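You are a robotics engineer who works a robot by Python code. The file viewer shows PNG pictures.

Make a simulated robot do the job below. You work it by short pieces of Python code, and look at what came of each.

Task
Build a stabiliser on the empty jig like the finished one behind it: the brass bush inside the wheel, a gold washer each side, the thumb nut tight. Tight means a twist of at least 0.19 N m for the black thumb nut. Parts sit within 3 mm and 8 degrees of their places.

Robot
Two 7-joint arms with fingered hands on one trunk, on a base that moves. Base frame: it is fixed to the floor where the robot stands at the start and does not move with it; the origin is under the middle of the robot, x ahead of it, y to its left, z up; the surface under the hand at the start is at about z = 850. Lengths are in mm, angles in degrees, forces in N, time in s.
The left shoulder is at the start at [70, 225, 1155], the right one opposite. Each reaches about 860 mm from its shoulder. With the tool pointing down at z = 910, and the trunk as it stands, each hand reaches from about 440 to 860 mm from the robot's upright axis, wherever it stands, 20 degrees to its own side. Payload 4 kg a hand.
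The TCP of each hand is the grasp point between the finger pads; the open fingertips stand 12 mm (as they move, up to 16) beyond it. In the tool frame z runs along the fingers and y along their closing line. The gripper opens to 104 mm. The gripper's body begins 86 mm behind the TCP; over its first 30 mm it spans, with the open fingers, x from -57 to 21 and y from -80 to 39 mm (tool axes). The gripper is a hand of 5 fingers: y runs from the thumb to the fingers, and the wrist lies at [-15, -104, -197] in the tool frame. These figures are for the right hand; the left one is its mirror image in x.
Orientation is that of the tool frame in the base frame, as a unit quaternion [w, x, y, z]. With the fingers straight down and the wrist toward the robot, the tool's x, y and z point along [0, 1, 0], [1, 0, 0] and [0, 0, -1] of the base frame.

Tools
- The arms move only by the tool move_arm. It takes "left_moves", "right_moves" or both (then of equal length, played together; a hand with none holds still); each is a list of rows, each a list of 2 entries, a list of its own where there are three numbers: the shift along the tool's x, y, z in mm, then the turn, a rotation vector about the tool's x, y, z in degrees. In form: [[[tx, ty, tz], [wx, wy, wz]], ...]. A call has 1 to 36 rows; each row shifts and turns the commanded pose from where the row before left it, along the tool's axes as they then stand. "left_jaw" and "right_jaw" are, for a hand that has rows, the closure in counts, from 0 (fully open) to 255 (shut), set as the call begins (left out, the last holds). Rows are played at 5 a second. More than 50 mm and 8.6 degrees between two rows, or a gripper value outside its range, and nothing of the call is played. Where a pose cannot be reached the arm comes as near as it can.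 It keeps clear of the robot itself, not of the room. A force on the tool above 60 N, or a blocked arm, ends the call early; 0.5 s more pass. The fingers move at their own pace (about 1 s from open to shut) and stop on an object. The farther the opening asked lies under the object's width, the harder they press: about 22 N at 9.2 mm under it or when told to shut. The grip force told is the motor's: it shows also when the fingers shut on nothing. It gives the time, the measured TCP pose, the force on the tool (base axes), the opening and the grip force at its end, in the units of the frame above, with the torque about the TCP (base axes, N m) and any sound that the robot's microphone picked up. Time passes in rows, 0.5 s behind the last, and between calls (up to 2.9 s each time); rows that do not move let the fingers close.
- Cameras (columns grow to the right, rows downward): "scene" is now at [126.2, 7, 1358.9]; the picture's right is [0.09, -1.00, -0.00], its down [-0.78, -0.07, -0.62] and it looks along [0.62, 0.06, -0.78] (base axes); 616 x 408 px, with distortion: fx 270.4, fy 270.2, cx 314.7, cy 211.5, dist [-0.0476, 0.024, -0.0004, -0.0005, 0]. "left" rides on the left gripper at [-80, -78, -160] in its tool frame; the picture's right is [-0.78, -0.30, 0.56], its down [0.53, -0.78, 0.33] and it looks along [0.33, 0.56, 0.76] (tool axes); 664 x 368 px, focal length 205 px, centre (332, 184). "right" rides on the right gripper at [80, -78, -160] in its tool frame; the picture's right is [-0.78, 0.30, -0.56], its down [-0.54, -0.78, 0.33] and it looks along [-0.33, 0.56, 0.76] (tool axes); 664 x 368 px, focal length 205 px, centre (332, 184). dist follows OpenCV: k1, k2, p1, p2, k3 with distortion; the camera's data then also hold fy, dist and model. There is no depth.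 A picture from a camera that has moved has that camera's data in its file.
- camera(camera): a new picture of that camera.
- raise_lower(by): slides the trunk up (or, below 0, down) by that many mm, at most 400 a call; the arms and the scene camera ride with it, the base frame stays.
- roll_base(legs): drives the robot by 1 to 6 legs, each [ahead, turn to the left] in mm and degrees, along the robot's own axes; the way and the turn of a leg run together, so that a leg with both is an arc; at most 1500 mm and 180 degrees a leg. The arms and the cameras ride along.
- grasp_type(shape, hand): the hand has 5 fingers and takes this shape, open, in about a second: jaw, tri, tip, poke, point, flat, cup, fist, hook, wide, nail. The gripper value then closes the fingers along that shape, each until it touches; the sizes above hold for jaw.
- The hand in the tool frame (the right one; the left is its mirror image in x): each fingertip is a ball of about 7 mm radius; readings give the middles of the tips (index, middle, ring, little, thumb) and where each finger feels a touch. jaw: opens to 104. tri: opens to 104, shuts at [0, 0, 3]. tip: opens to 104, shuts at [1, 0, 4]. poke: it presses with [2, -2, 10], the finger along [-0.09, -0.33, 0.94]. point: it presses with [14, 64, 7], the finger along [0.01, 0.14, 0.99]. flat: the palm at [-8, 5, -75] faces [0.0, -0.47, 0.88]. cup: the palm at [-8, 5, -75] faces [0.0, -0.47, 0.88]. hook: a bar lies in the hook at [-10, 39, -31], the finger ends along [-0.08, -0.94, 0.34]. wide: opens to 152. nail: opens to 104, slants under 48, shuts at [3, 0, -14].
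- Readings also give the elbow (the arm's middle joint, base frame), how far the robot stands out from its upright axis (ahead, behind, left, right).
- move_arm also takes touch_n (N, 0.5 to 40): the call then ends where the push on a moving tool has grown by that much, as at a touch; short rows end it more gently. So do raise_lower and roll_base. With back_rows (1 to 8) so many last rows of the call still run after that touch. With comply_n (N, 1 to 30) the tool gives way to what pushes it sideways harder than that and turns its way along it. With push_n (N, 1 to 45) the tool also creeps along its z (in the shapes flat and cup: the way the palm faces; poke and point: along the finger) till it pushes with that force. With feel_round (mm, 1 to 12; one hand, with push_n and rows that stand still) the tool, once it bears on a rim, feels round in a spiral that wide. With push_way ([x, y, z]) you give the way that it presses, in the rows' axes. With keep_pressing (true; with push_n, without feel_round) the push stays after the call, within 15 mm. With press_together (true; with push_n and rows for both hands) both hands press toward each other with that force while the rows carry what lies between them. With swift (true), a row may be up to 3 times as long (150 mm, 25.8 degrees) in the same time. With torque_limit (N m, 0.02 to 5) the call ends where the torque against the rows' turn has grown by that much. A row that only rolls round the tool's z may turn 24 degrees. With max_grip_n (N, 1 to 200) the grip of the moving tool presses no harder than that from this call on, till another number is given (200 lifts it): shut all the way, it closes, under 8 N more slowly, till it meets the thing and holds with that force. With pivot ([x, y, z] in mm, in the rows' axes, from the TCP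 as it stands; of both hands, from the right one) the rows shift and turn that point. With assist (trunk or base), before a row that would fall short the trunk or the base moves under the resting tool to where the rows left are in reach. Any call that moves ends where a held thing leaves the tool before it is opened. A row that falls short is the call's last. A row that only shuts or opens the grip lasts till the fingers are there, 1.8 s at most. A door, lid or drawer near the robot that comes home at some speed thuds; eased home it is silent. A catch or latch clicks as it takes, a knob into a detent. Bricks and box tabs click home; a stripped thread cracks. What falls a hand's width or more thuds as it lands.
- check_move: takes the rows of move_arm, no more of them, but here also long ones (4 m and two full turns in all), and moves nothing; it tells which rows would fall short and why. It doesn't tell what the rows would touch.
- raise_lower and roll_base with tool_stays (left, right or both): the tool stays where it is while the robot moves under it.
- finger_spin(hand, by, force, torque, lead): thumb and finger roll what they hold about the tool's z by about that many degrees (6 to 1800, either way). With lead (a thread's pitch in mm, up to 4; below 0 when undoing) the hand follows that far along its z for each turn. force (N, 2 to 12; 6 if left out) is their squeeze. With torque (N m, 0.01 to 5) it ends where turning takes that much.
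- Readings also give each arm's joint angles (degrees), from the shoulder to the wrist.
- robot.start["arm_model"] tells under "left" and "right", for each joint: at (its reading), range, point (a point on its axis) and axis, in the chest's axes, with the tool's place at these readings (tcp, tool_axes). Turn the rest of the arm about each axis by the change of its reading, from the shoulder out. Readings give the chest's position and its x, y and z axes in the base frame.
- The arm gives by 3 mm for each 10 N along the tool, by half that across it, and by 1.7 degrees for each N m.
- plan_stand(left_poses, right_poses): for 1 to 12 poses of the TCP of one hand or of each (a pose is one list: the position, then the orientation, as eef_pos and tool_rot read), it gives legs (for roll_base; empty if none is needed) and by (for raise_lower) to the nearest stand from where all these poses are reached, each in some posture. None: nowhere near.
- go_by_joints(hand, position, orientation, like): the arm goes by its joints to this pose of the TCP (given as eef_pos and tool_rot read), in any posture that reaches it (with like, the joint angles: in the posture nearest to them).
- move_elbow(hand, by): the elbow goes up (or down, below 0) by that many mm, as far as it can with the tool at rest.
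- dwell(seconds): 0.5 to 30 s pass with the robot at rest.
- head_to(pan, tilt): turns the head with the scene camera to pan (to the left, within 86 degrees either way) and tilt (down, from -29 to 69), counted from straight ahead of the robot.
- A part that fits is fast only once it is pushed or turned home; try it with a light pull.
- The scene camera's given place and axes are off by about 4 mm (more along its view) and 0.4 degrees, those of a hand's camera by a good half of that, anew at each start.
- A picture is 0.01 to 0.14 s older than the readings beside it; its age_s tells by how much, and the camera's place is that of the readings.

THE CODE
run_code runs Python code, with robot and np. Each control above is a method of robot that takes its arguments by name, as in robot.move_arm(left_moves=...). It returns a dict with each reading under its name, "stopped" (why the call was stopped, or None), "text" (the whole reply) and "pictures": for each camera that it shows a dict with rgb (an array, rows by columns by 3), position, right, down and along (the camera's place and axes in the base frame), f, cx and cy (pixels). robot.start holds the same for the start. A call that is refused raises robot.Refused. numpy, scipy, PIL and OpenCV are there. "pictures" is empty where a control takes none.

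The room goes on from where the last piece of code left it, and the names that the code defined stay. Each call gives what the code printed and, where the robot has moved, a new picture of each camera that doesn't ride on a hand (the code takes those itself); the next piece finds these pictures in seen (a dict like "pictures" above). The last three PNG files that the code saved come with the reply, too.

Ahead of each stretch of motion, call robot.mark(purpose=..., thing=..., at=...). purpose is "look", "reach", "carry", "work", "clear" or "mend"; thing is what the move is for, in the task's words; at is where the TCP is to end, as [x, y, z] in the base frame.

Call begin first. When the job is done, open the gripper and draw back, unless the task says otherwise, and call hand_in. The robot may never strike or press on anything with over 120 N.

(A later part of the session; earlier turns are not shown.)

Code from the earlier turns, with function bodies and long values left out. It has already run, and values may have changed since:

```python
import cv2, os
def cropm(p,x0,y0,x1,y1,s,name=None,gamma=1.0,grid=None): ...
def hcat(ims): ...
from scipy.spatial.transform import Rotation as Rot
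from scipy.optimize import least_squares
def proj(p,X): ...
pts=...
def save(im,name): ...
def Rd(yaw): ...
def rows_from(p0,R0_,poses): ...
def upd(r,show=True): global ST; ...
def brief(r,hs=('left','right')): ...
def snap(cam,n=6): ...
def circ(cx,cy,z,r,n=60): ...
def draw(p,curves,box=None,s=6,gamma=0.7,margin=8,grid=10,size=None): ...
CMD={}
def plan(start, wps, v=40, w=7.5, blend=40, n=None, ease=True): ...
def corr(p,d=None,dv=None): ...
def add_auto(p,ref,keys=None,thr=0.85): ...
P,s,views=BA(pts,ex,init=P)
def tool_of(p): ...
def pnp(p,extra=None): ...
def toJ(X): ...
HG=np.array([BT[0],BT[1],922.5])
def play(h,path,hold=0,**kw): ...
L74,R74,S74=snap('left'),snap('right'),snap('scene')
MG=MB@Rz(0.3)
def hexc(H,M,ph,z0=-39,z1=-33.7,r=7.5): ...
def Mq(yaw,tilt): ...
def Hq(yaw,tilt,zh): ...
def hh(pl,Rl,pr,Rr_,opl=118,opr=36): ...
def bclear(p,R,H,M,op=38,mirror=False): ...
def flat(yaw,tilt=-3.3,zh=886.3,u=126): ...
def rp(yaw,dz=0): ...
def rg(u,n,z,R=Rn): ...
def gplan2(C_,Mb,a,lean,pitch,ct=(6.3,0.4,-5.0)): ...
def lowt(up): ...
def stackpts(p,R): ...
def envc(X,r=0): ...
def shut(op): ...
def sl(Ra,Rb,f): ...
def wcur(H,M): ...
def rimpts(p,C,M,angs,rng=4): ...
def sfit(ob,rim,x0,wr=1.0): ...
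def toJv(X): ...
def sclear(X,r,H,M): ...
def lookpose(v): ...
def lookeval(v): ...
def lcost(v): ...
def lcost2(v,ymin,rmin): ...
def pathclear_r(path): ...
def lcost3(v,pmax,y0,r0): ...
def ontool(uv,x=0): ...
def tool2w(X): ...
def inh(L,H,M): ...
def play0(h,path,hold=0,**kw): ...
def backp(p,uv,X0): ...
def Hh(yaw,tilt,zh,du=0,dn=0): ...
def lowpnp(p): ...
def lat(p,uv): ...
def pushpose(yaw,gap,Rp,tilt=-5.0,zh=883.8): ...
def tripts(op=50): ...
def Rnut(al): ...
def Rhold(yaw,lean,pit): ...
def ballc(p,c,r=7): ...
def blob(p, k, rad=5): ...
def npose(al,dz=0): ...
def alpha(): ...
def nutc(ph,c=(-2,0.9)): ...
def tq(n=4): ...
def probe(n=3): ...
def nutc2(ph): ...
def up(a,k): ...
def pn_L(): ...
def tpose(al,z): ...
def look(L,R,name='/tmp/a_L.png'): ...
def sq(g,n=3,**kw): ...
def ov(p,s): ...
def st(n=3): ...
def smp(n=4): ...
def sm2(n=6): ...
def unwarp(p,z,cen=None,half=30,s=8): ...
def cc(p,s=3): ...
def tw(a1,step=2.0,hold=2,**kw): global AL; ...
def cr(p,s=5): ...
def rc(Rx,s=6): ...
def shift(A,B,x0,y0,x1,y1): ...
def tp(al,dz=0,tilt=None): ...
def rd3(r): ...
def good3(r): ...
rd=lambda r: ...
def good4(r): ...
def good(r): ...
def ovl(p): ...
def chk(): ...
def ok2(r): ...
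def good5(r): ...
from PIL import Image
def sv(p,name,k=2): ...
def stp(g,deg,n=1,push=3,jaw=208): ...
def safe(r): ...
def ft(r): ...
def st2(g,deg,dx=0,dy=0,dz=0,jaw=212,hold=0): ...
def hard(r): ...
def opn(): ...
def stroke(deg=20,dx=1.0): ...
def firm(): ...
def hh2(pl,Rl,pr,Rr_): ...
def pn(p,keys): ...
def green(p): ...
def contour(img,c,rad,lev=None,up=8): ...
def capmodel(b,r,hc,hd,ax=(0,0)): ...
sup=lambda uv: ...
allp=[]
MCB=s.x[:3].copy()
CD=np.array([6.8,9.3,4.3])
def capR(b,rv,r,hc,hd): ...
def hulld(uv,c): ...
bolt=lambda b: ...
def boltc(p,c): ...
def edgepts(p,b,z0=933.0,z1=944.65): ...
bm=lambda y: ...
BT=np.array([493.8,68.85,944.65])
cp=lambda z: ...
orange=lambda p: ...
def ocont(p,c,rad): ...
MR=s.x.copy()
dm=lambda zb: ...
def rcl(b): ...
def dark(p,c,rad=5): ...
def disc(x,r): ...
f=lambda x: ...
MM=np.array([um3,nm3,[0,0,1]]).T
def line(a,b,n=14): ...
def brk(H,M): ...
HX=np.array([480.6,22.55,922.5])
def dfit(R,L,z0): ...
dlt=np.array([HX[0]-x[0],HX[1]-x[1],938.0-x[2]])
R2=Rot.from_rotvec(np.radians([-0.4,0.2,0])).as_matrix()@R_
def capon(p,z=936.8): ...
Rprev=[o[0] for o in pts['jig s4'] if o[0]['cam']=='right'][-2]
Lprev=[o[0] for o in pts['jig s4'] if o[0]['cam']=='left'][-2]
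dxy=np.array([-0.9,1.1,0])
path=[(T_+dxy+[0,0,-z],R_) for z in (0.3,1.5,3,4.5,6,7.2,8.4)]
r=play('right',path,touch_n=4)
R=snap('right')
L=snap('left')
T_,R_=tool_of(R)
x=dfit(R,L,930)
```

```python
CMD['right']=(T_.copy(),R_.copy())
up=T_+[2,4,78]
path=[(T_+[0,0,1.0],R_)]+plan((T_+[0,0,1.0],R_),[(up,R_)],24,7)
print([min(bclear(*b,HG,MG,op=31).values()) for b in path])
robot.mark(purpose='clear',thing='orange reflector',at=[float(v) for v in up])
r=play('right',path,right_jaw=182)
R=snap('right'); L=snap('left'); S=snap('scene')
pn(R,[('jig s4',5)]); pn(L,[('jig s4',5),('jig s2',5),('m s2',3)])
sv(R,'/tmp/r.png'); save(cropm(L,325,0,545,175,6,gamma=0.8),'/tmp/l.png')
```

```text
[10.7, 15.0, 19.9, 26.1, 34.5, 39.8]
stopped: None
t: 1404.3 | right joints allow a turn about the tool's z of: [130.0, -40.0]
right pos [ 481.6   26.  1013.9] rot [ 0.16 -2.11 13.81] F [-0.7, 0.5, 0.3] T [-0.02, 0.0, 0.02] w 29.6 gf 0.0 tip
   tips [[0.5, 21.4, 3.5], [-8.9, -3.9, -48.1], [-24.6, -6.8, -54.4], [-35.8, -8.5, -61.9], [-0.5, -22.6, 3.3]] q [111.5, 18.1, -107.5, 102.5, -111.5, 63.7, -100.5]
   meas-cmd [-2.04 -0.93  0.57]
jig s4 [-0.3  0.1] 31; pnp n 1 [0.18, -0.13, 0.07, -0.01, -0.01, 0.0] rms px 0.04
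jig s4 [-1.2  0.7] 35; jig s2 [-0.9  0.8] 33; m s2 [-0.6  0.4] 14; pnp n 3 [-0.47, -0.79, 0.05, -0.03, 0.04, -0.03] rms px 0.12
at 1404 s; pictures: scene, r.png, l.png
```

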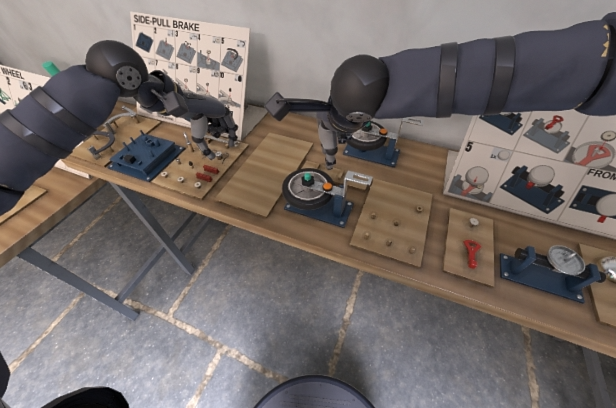

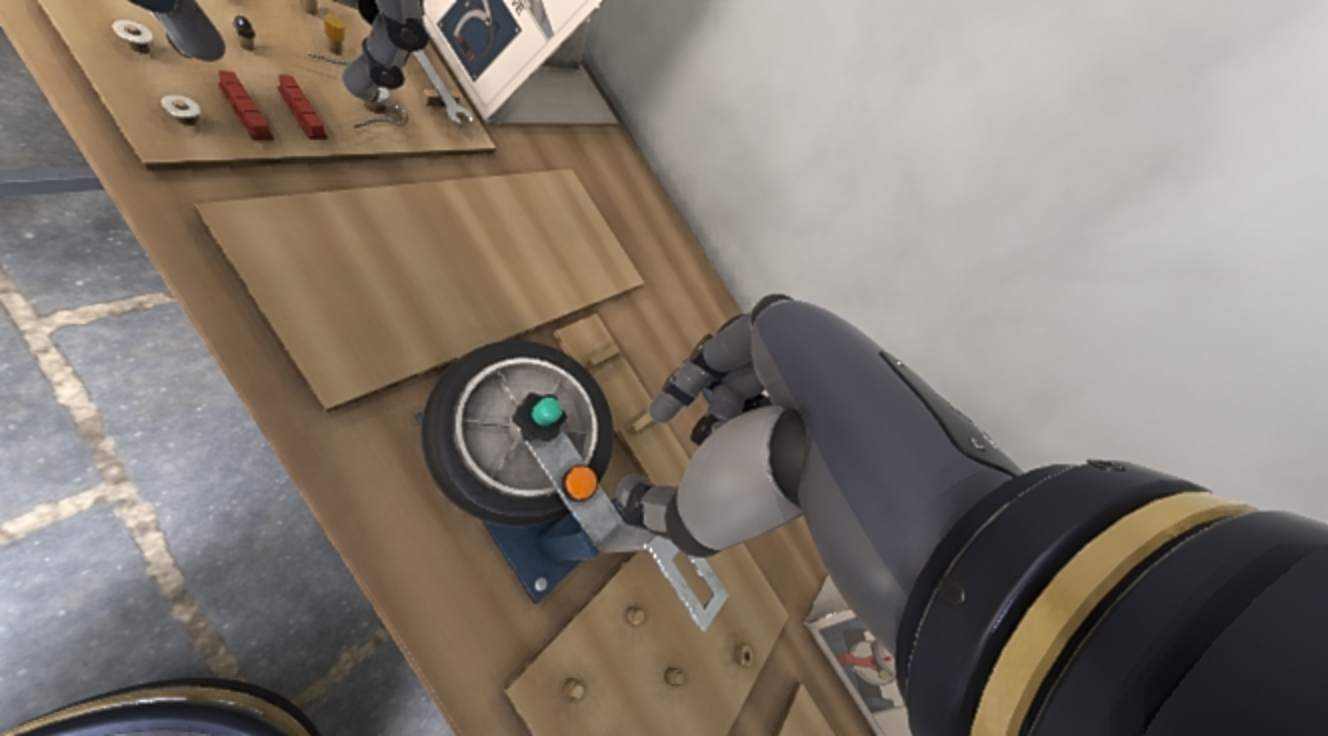

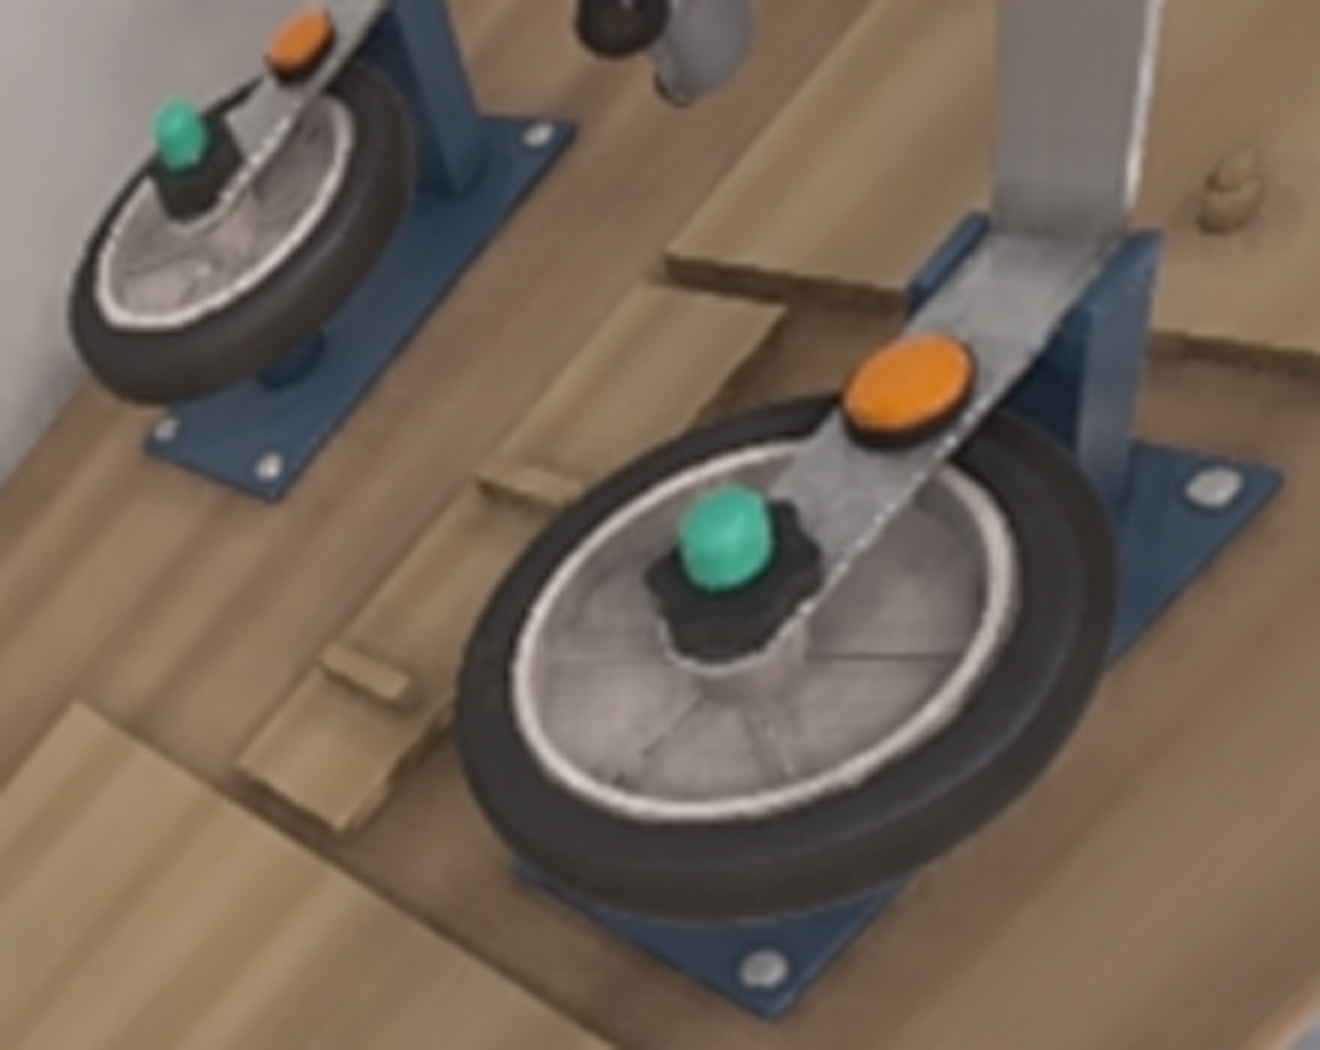

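```python
add_auto(S,S74,keys=['jig s2','jig s4','jig s3'],thr=0.8); pnp(S)
V3=[R,L,S]
ko=[ocont(p,proj(corr(p),[HX[0],HX[1],929.6])[0],rad) for p,rad in zip(V3,(14,16,9))]
s=least_squares(lambda x:np.concatenate([sup(proj(corr(p),circ(*x)))-sup(k) for p,k in zip(V3,ko)]),[HX[0],HX[1],929.6,9.3],loss='soft_l1',f_scale=0.3); print('my reflector',s.x.round(2),toJ(s.x[:3]).round(2),'model',MR.round(2),'model rel. axis',((MR[:3]-[MCB[0],MCB[1],0])@MM).round(2))
kg=[contour(green(p),proj(corr(p),[BT[0],BT[1],943])[0],rad) for p,rad in zip(V3,(13,14,8))]
s=least_squares(lambda x:np.concatenate([sup(proj(corr(p),capmodel(x,*CD)))-sup(k) for p,k in zip(V3,kg)]),[BT[0],BT[1],936.5],loss='soft_l1',f_scale=0.3); print('my cap',s.x.round(2),toJ(s.x).round(2),'model',MCB.round(2))
# lowest views of each nut
def views_of(X,lim=5):
    out=[]
    for p in [o[0] for k in ('jig s4','m s2','jig s3') for o in pts[k]]:
        if 'dv' not in p or p['cam']=='scene': continue
        q=corr(p); d=X-q['position']
        if d@q['along']<50: continue
        uv=proj(q,X)[0]
        if not(25<uv[0]<640 and 20<uv[1]<345): continue
        if p['rgb'][int(uv[1]),int(uv[0])].mean()>70: continue
        e=np.degrees(np.arctan2(-d[2],np.hypot(*d[:2]))); a=np.degrees(np.arctan2(d[1],d[0]))
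        if not any(abs(e-o[0])<3 and abs(a-o[1])<5 for o in out): out.append((e,a,np.linalg.norm(d),p))
    return sorted(out,key=lambda o:o[0])
vm=views_of(np.array([MCB[0],MCB[1],928.])); print([np.round(v[:3]).tolist() for v in vm[:8]])
vj=views_of(np.array([493.5,69,928.])); print([np.round(v[:3]).tolist() for v in vj[:8]])
nm=lambda c:[circ(c[0],c[1],933,15,36),circ(c[0],c[1],922.5,15,36)]
save(hcat([draw(v[3],nm(MCB),size=440,margin=10,gamma=0.55) for v in vm[:4]]),'/tmp/a_M.png')
save(hcat([draw(v[3],nm([493.5,69]),size=440,margin=10,gamma=0.55) for v in vj[:3]]+[draw(L,nm([493.5,69]),size=440,margin=10,gamma=0.55)]),'/tmp/a_J.png')
```

```text
jig s2 0.95 [0. 0. 0.]; jig s4 0.98 [-0.4 -0.2  0. ]; jig s3 0.99 [-0.2  0.   0. ]; 
pnp n 3 [0.06, 0.03, 0.02, 0.0, -0.01, 0.0] rms px 0.05
my reflector [480.39  23.14 929.42   9.11] [ 46.62   0.55 929.42] model [ 700.83 -113.37  929.6     9.1 ] model rel. axis [ 48.02   0.36 929.6 ]
my cap [493.18  69.06 936.6 ] [ -1.05   0.15 936.6 ] model [713.77 -67.13 936.53]
[[-5.0, -20.0, 414.0], [16.0, 7.0, 461.0], [16.0, -8.0, 424.0], [19.0, -29.0, 402.0], [19.0, 5.0, 378.0], [21.0, -39.0, 397.0], [21.0, -46.0, 439.0], [22.0, -33.0, 384.0]]
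[[11.0, 5.0, 187.0], [15.0, 9.0, 231.0], [26.0, 76.0, 281.0], [26.0, 138.0, 196.0], [34.0, 141.0, 225.0], [35.0, 71.0, 352.0], [35.0, -64.0, 184.0], [38.0, 132.0, 183.0]]
at 1404 s; pictures: a_M.png, a_J.png
```

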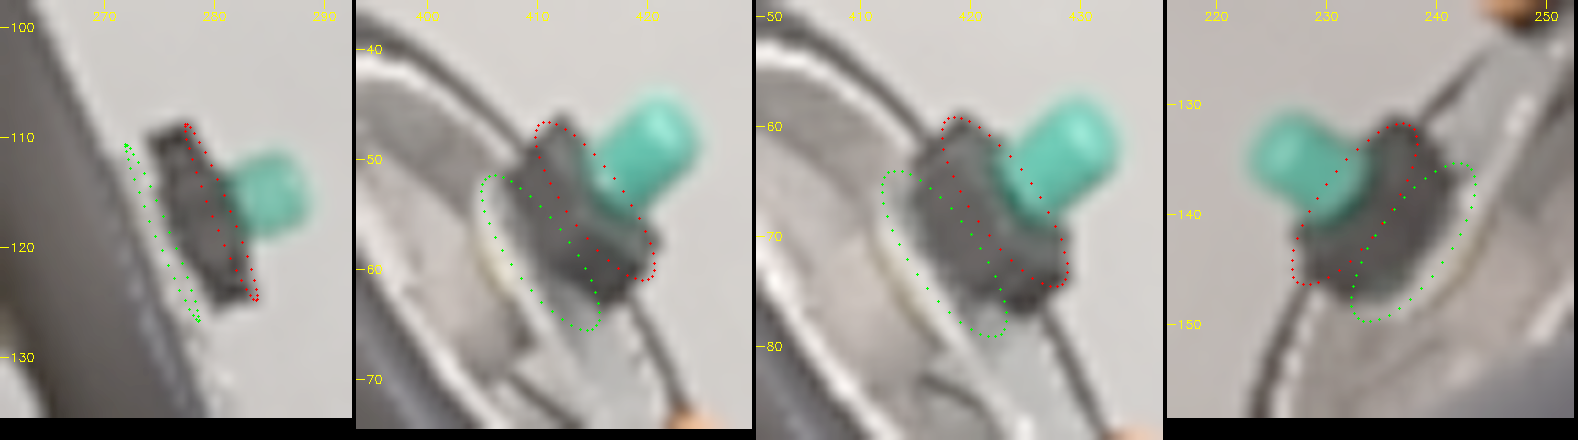

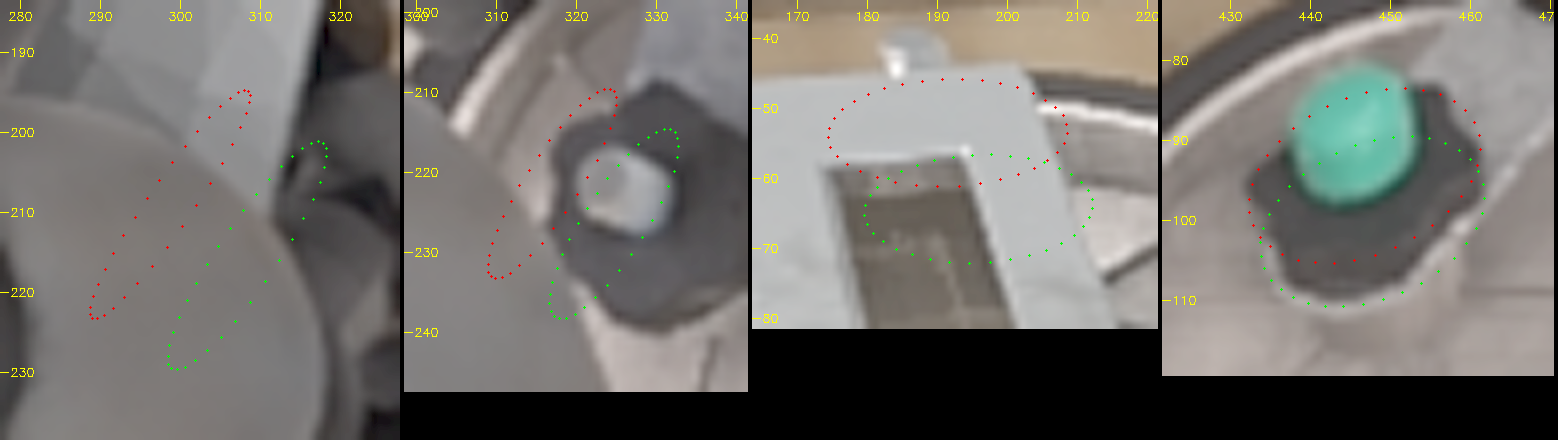

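```python
WR=[(np.array([425,-215,1050.]),Rd(5))]; WL=[(np.array([435,265,1050.]),Rd(-12))]
n=max(len(plan(CMD['left'],WL,36,7)),len(plan(CMD['right'],WR,36,7)))
pa=plan(CMD['left'],WL,36,7,40,n); pb=plan(CMD['right'],WR,36,7,40,n)
print([min(bclear(*b,HG,MG,op=104).values()) for b in pb])
assert min(min(bclear(*b,HG,MG,op=104).values()) for b in pb)>20
t=robot.check_move(left_moves=rows_from(*CMD['left'],pa),right_moves=rows_from(*CMD['right'],pb))['text']; assert t.startswith('every row'),t
robot.mark(purpose='clear',thing='stabiliser',at=[425.0,-215.0,1050.0])
r=upd(robot.move_arm(left_moves=rows_from(*CMD['left'],pa),right_moves=rows_from(*CMD['right'],pb),left_jaw=0,right_jaw=0))
print(r['stopped']); CMD['left']=pa[-1]; CMD['right']=pb[-1]; brief(r)
S=snap('scene'); R=snap('right'); L=snap('left')
sc=[p for p in allp if p['cam']=='scene']; first=[p for p in sc if np.linalg.norm(np.array(p['position'])-S['position'])<15]
S0=robot.start['pictures']['scene']
Image.fromarray(np.vstack([cv2.resize(S0['rgb'],None,fx=2,fy=2,interpolation=cv2.INTER_CUBIC)[:640],cv2.resize(S['rgb'],None,fx=2,fy=2,interpolation=cv2.INTER_CUBIC)[:640]])).save('/tmp/s.png')
sv(R,'/tmp/r.png'); sv(L,'/tmp/l.png')
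```

```text
[42.6, 43.4, 46.4, 53.0, 63.5, 75.7, 98.7, 124.9, 142.4, 148.4]
None
t: 1406.7 | left joints allow a turn about the tool's z of: [190.0, -150.0] | right joints allow a turn about the tool's z of: [320.0, -30.0]
left pos [ 437.   264.5 1049.1] rot [ -0.41  -0.24 -12.02] F [-0.3, 0.3, 0.2] T [-0.02, 0.04, 0.01] w 96.9 gf 0.0 tip
   tips [[0.5, 57.9, 2.4], [8.8, -4.0, -47.3], [24.3, -6.7, -55.6], [35.7, -7.6, -62.5], [-0.5, -59.5, 1.0]] q [72.1, 65.0, -51.0, 119.7, 71.5, -83.9, 37.5]
right pos [ 424.3 -216.3 1051.4] rot [-0.49  0.32  5.51] F [-1.0, 0.5, -0.4] T [0.04, 0.01, 0.0] w 98.2 gf 0.0 tip
   tips [[-0.5, 57.5, 2.8], [-8.9, -3.6, -48.1], [-24.6, -6.8, -54.4], [-35.8, -8.5, -61.9], [-0.1, -58.6, 1.1]] q [123.8, 60.2, -110.8, 124.5, -103.8, 69.2, -118.0]
at 1420 s; pictures: scene, s.png, r.png, l.png
```

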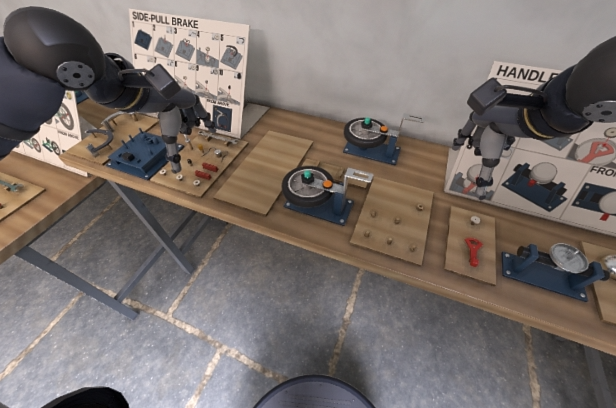

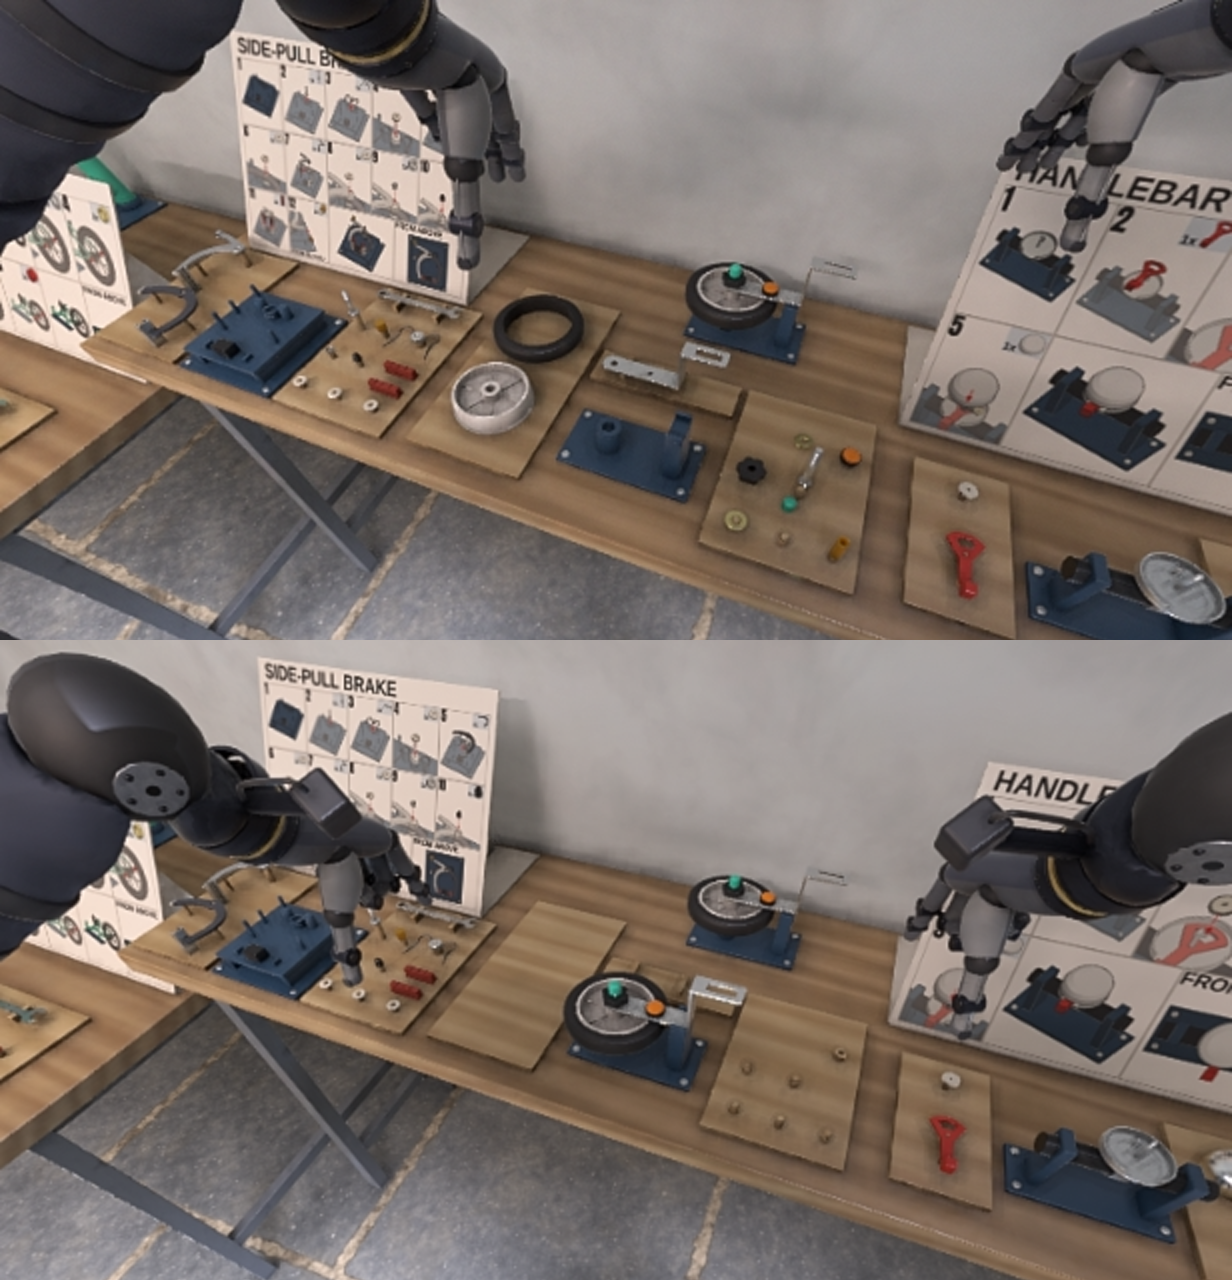

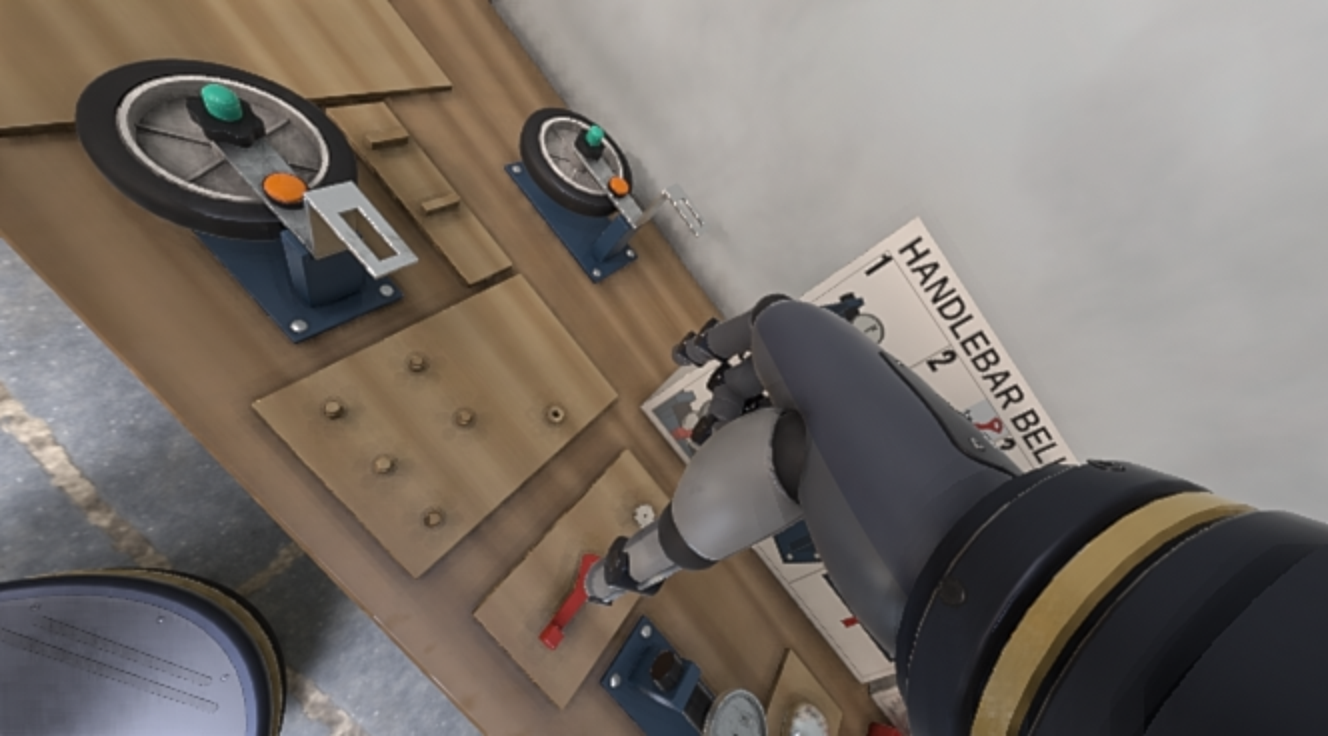

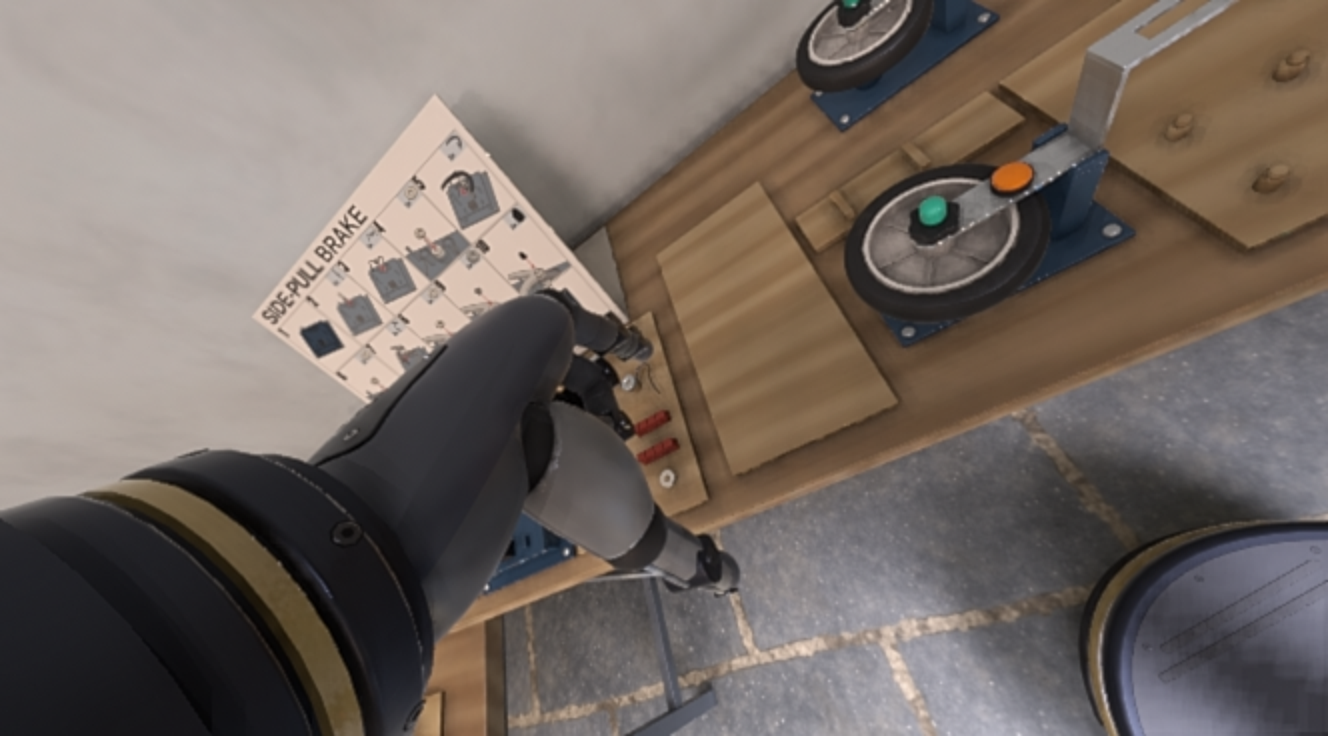

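```python
R2_=snap('right'); L2_=snap('left'); S2_=snap('scene')
print('cap',shift(R,R2_,95,35,130,70),'flat',shift(R,R2_,160,90,210,140),'plate',shift(R,R2_,135,150,165,175),'wheel',shift(R,R2_,55,35,100,85))
pn(R2_,[('jig s4',6),('jig s3',5),('m s2',3),('m s4',3)]); pn(L2_,[('jig s4',5),('jig s2',5),('m s2',3)])
V3=[R2_,L2_]
ko=[ocont(p,proj(corr(p),[HX[0],HX[1],929.6])[0],16) for p in V3]
s=least_squares(lambda x:np.concatenate([sup(proj(corr(p),circ(*x)))-sup(k) for p,k in zip(V3,ko)]),[HX[0],HX[1],929.6,9.3],loss='soft_l1',f_scale=0.3); a=s.x[:3]
kg=[contour(green(p),proj(corr(p),[BT[0],BT[1],943])[0],15) for p in V3]
s=least_squares(lambda x:np.concatenate([sup(proj(corr(p),capmodel(x,*CD)))-sup(k) for p,k in zip(V3,kg)]),[BT[0],BT[1],936.5],loss='soft_l1',f_scale=0.3); b=s.x
off=(P['m s2']-P['jig s2']+P['m s4']-P['jig s4']+P['m s3']-P['jig s3'])/3
print('reflector vs model',(a+off-MR[:3]).round(1),'cap vs model',(b+off-MCB).round(1))
save(draw(R2_,[brk(HG+[0.4,0.9,0],MG)],box=(30,20,230,180),s=6),'/tmp/r.png')
```

```text
cap (array([-0., -0.]), 1.0) flat (array([0.  , 0.01]), 1.0) plate (array([-0.,  0.]), 1.0) wheel (array([-0., -0.]), 1.0)
jig s4 [-1.3 -0.1] 36; jig s3 [-0.8  0. ] 25; m s2 [-0.9 -0.4] 12; m s4 [-0.6  0. ] 11; pnp n 4 [0.47, -0.56, 0.03, -0.05, -0.03, -0.05] rms px 0.13
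jig s4 [-0.7  0.9] 40; jig s2 [-0.4  0.5] 25; m s2 [-0.1  0.8] 14; pnp n 3 [-0.02, -0.41, 0.51, -0.07, -0.02, -0.0] rms px 0.08
reflector vs model [0.  1.  0.5] cap vs model [-0.1  0.5  0.7]
at 1434 s; pictures: r.png
```

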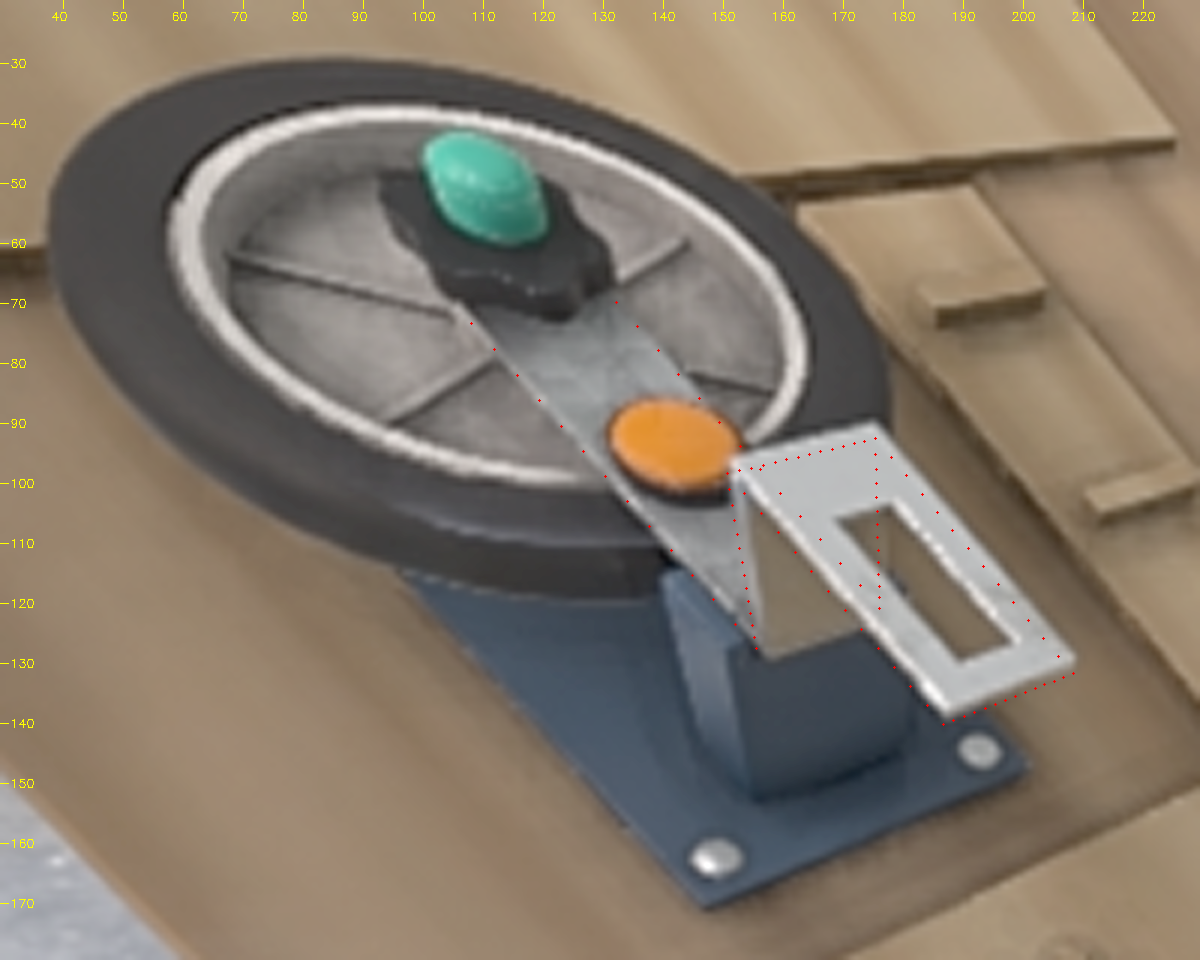

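Request:
hand_in()

```text
Handed in.
```

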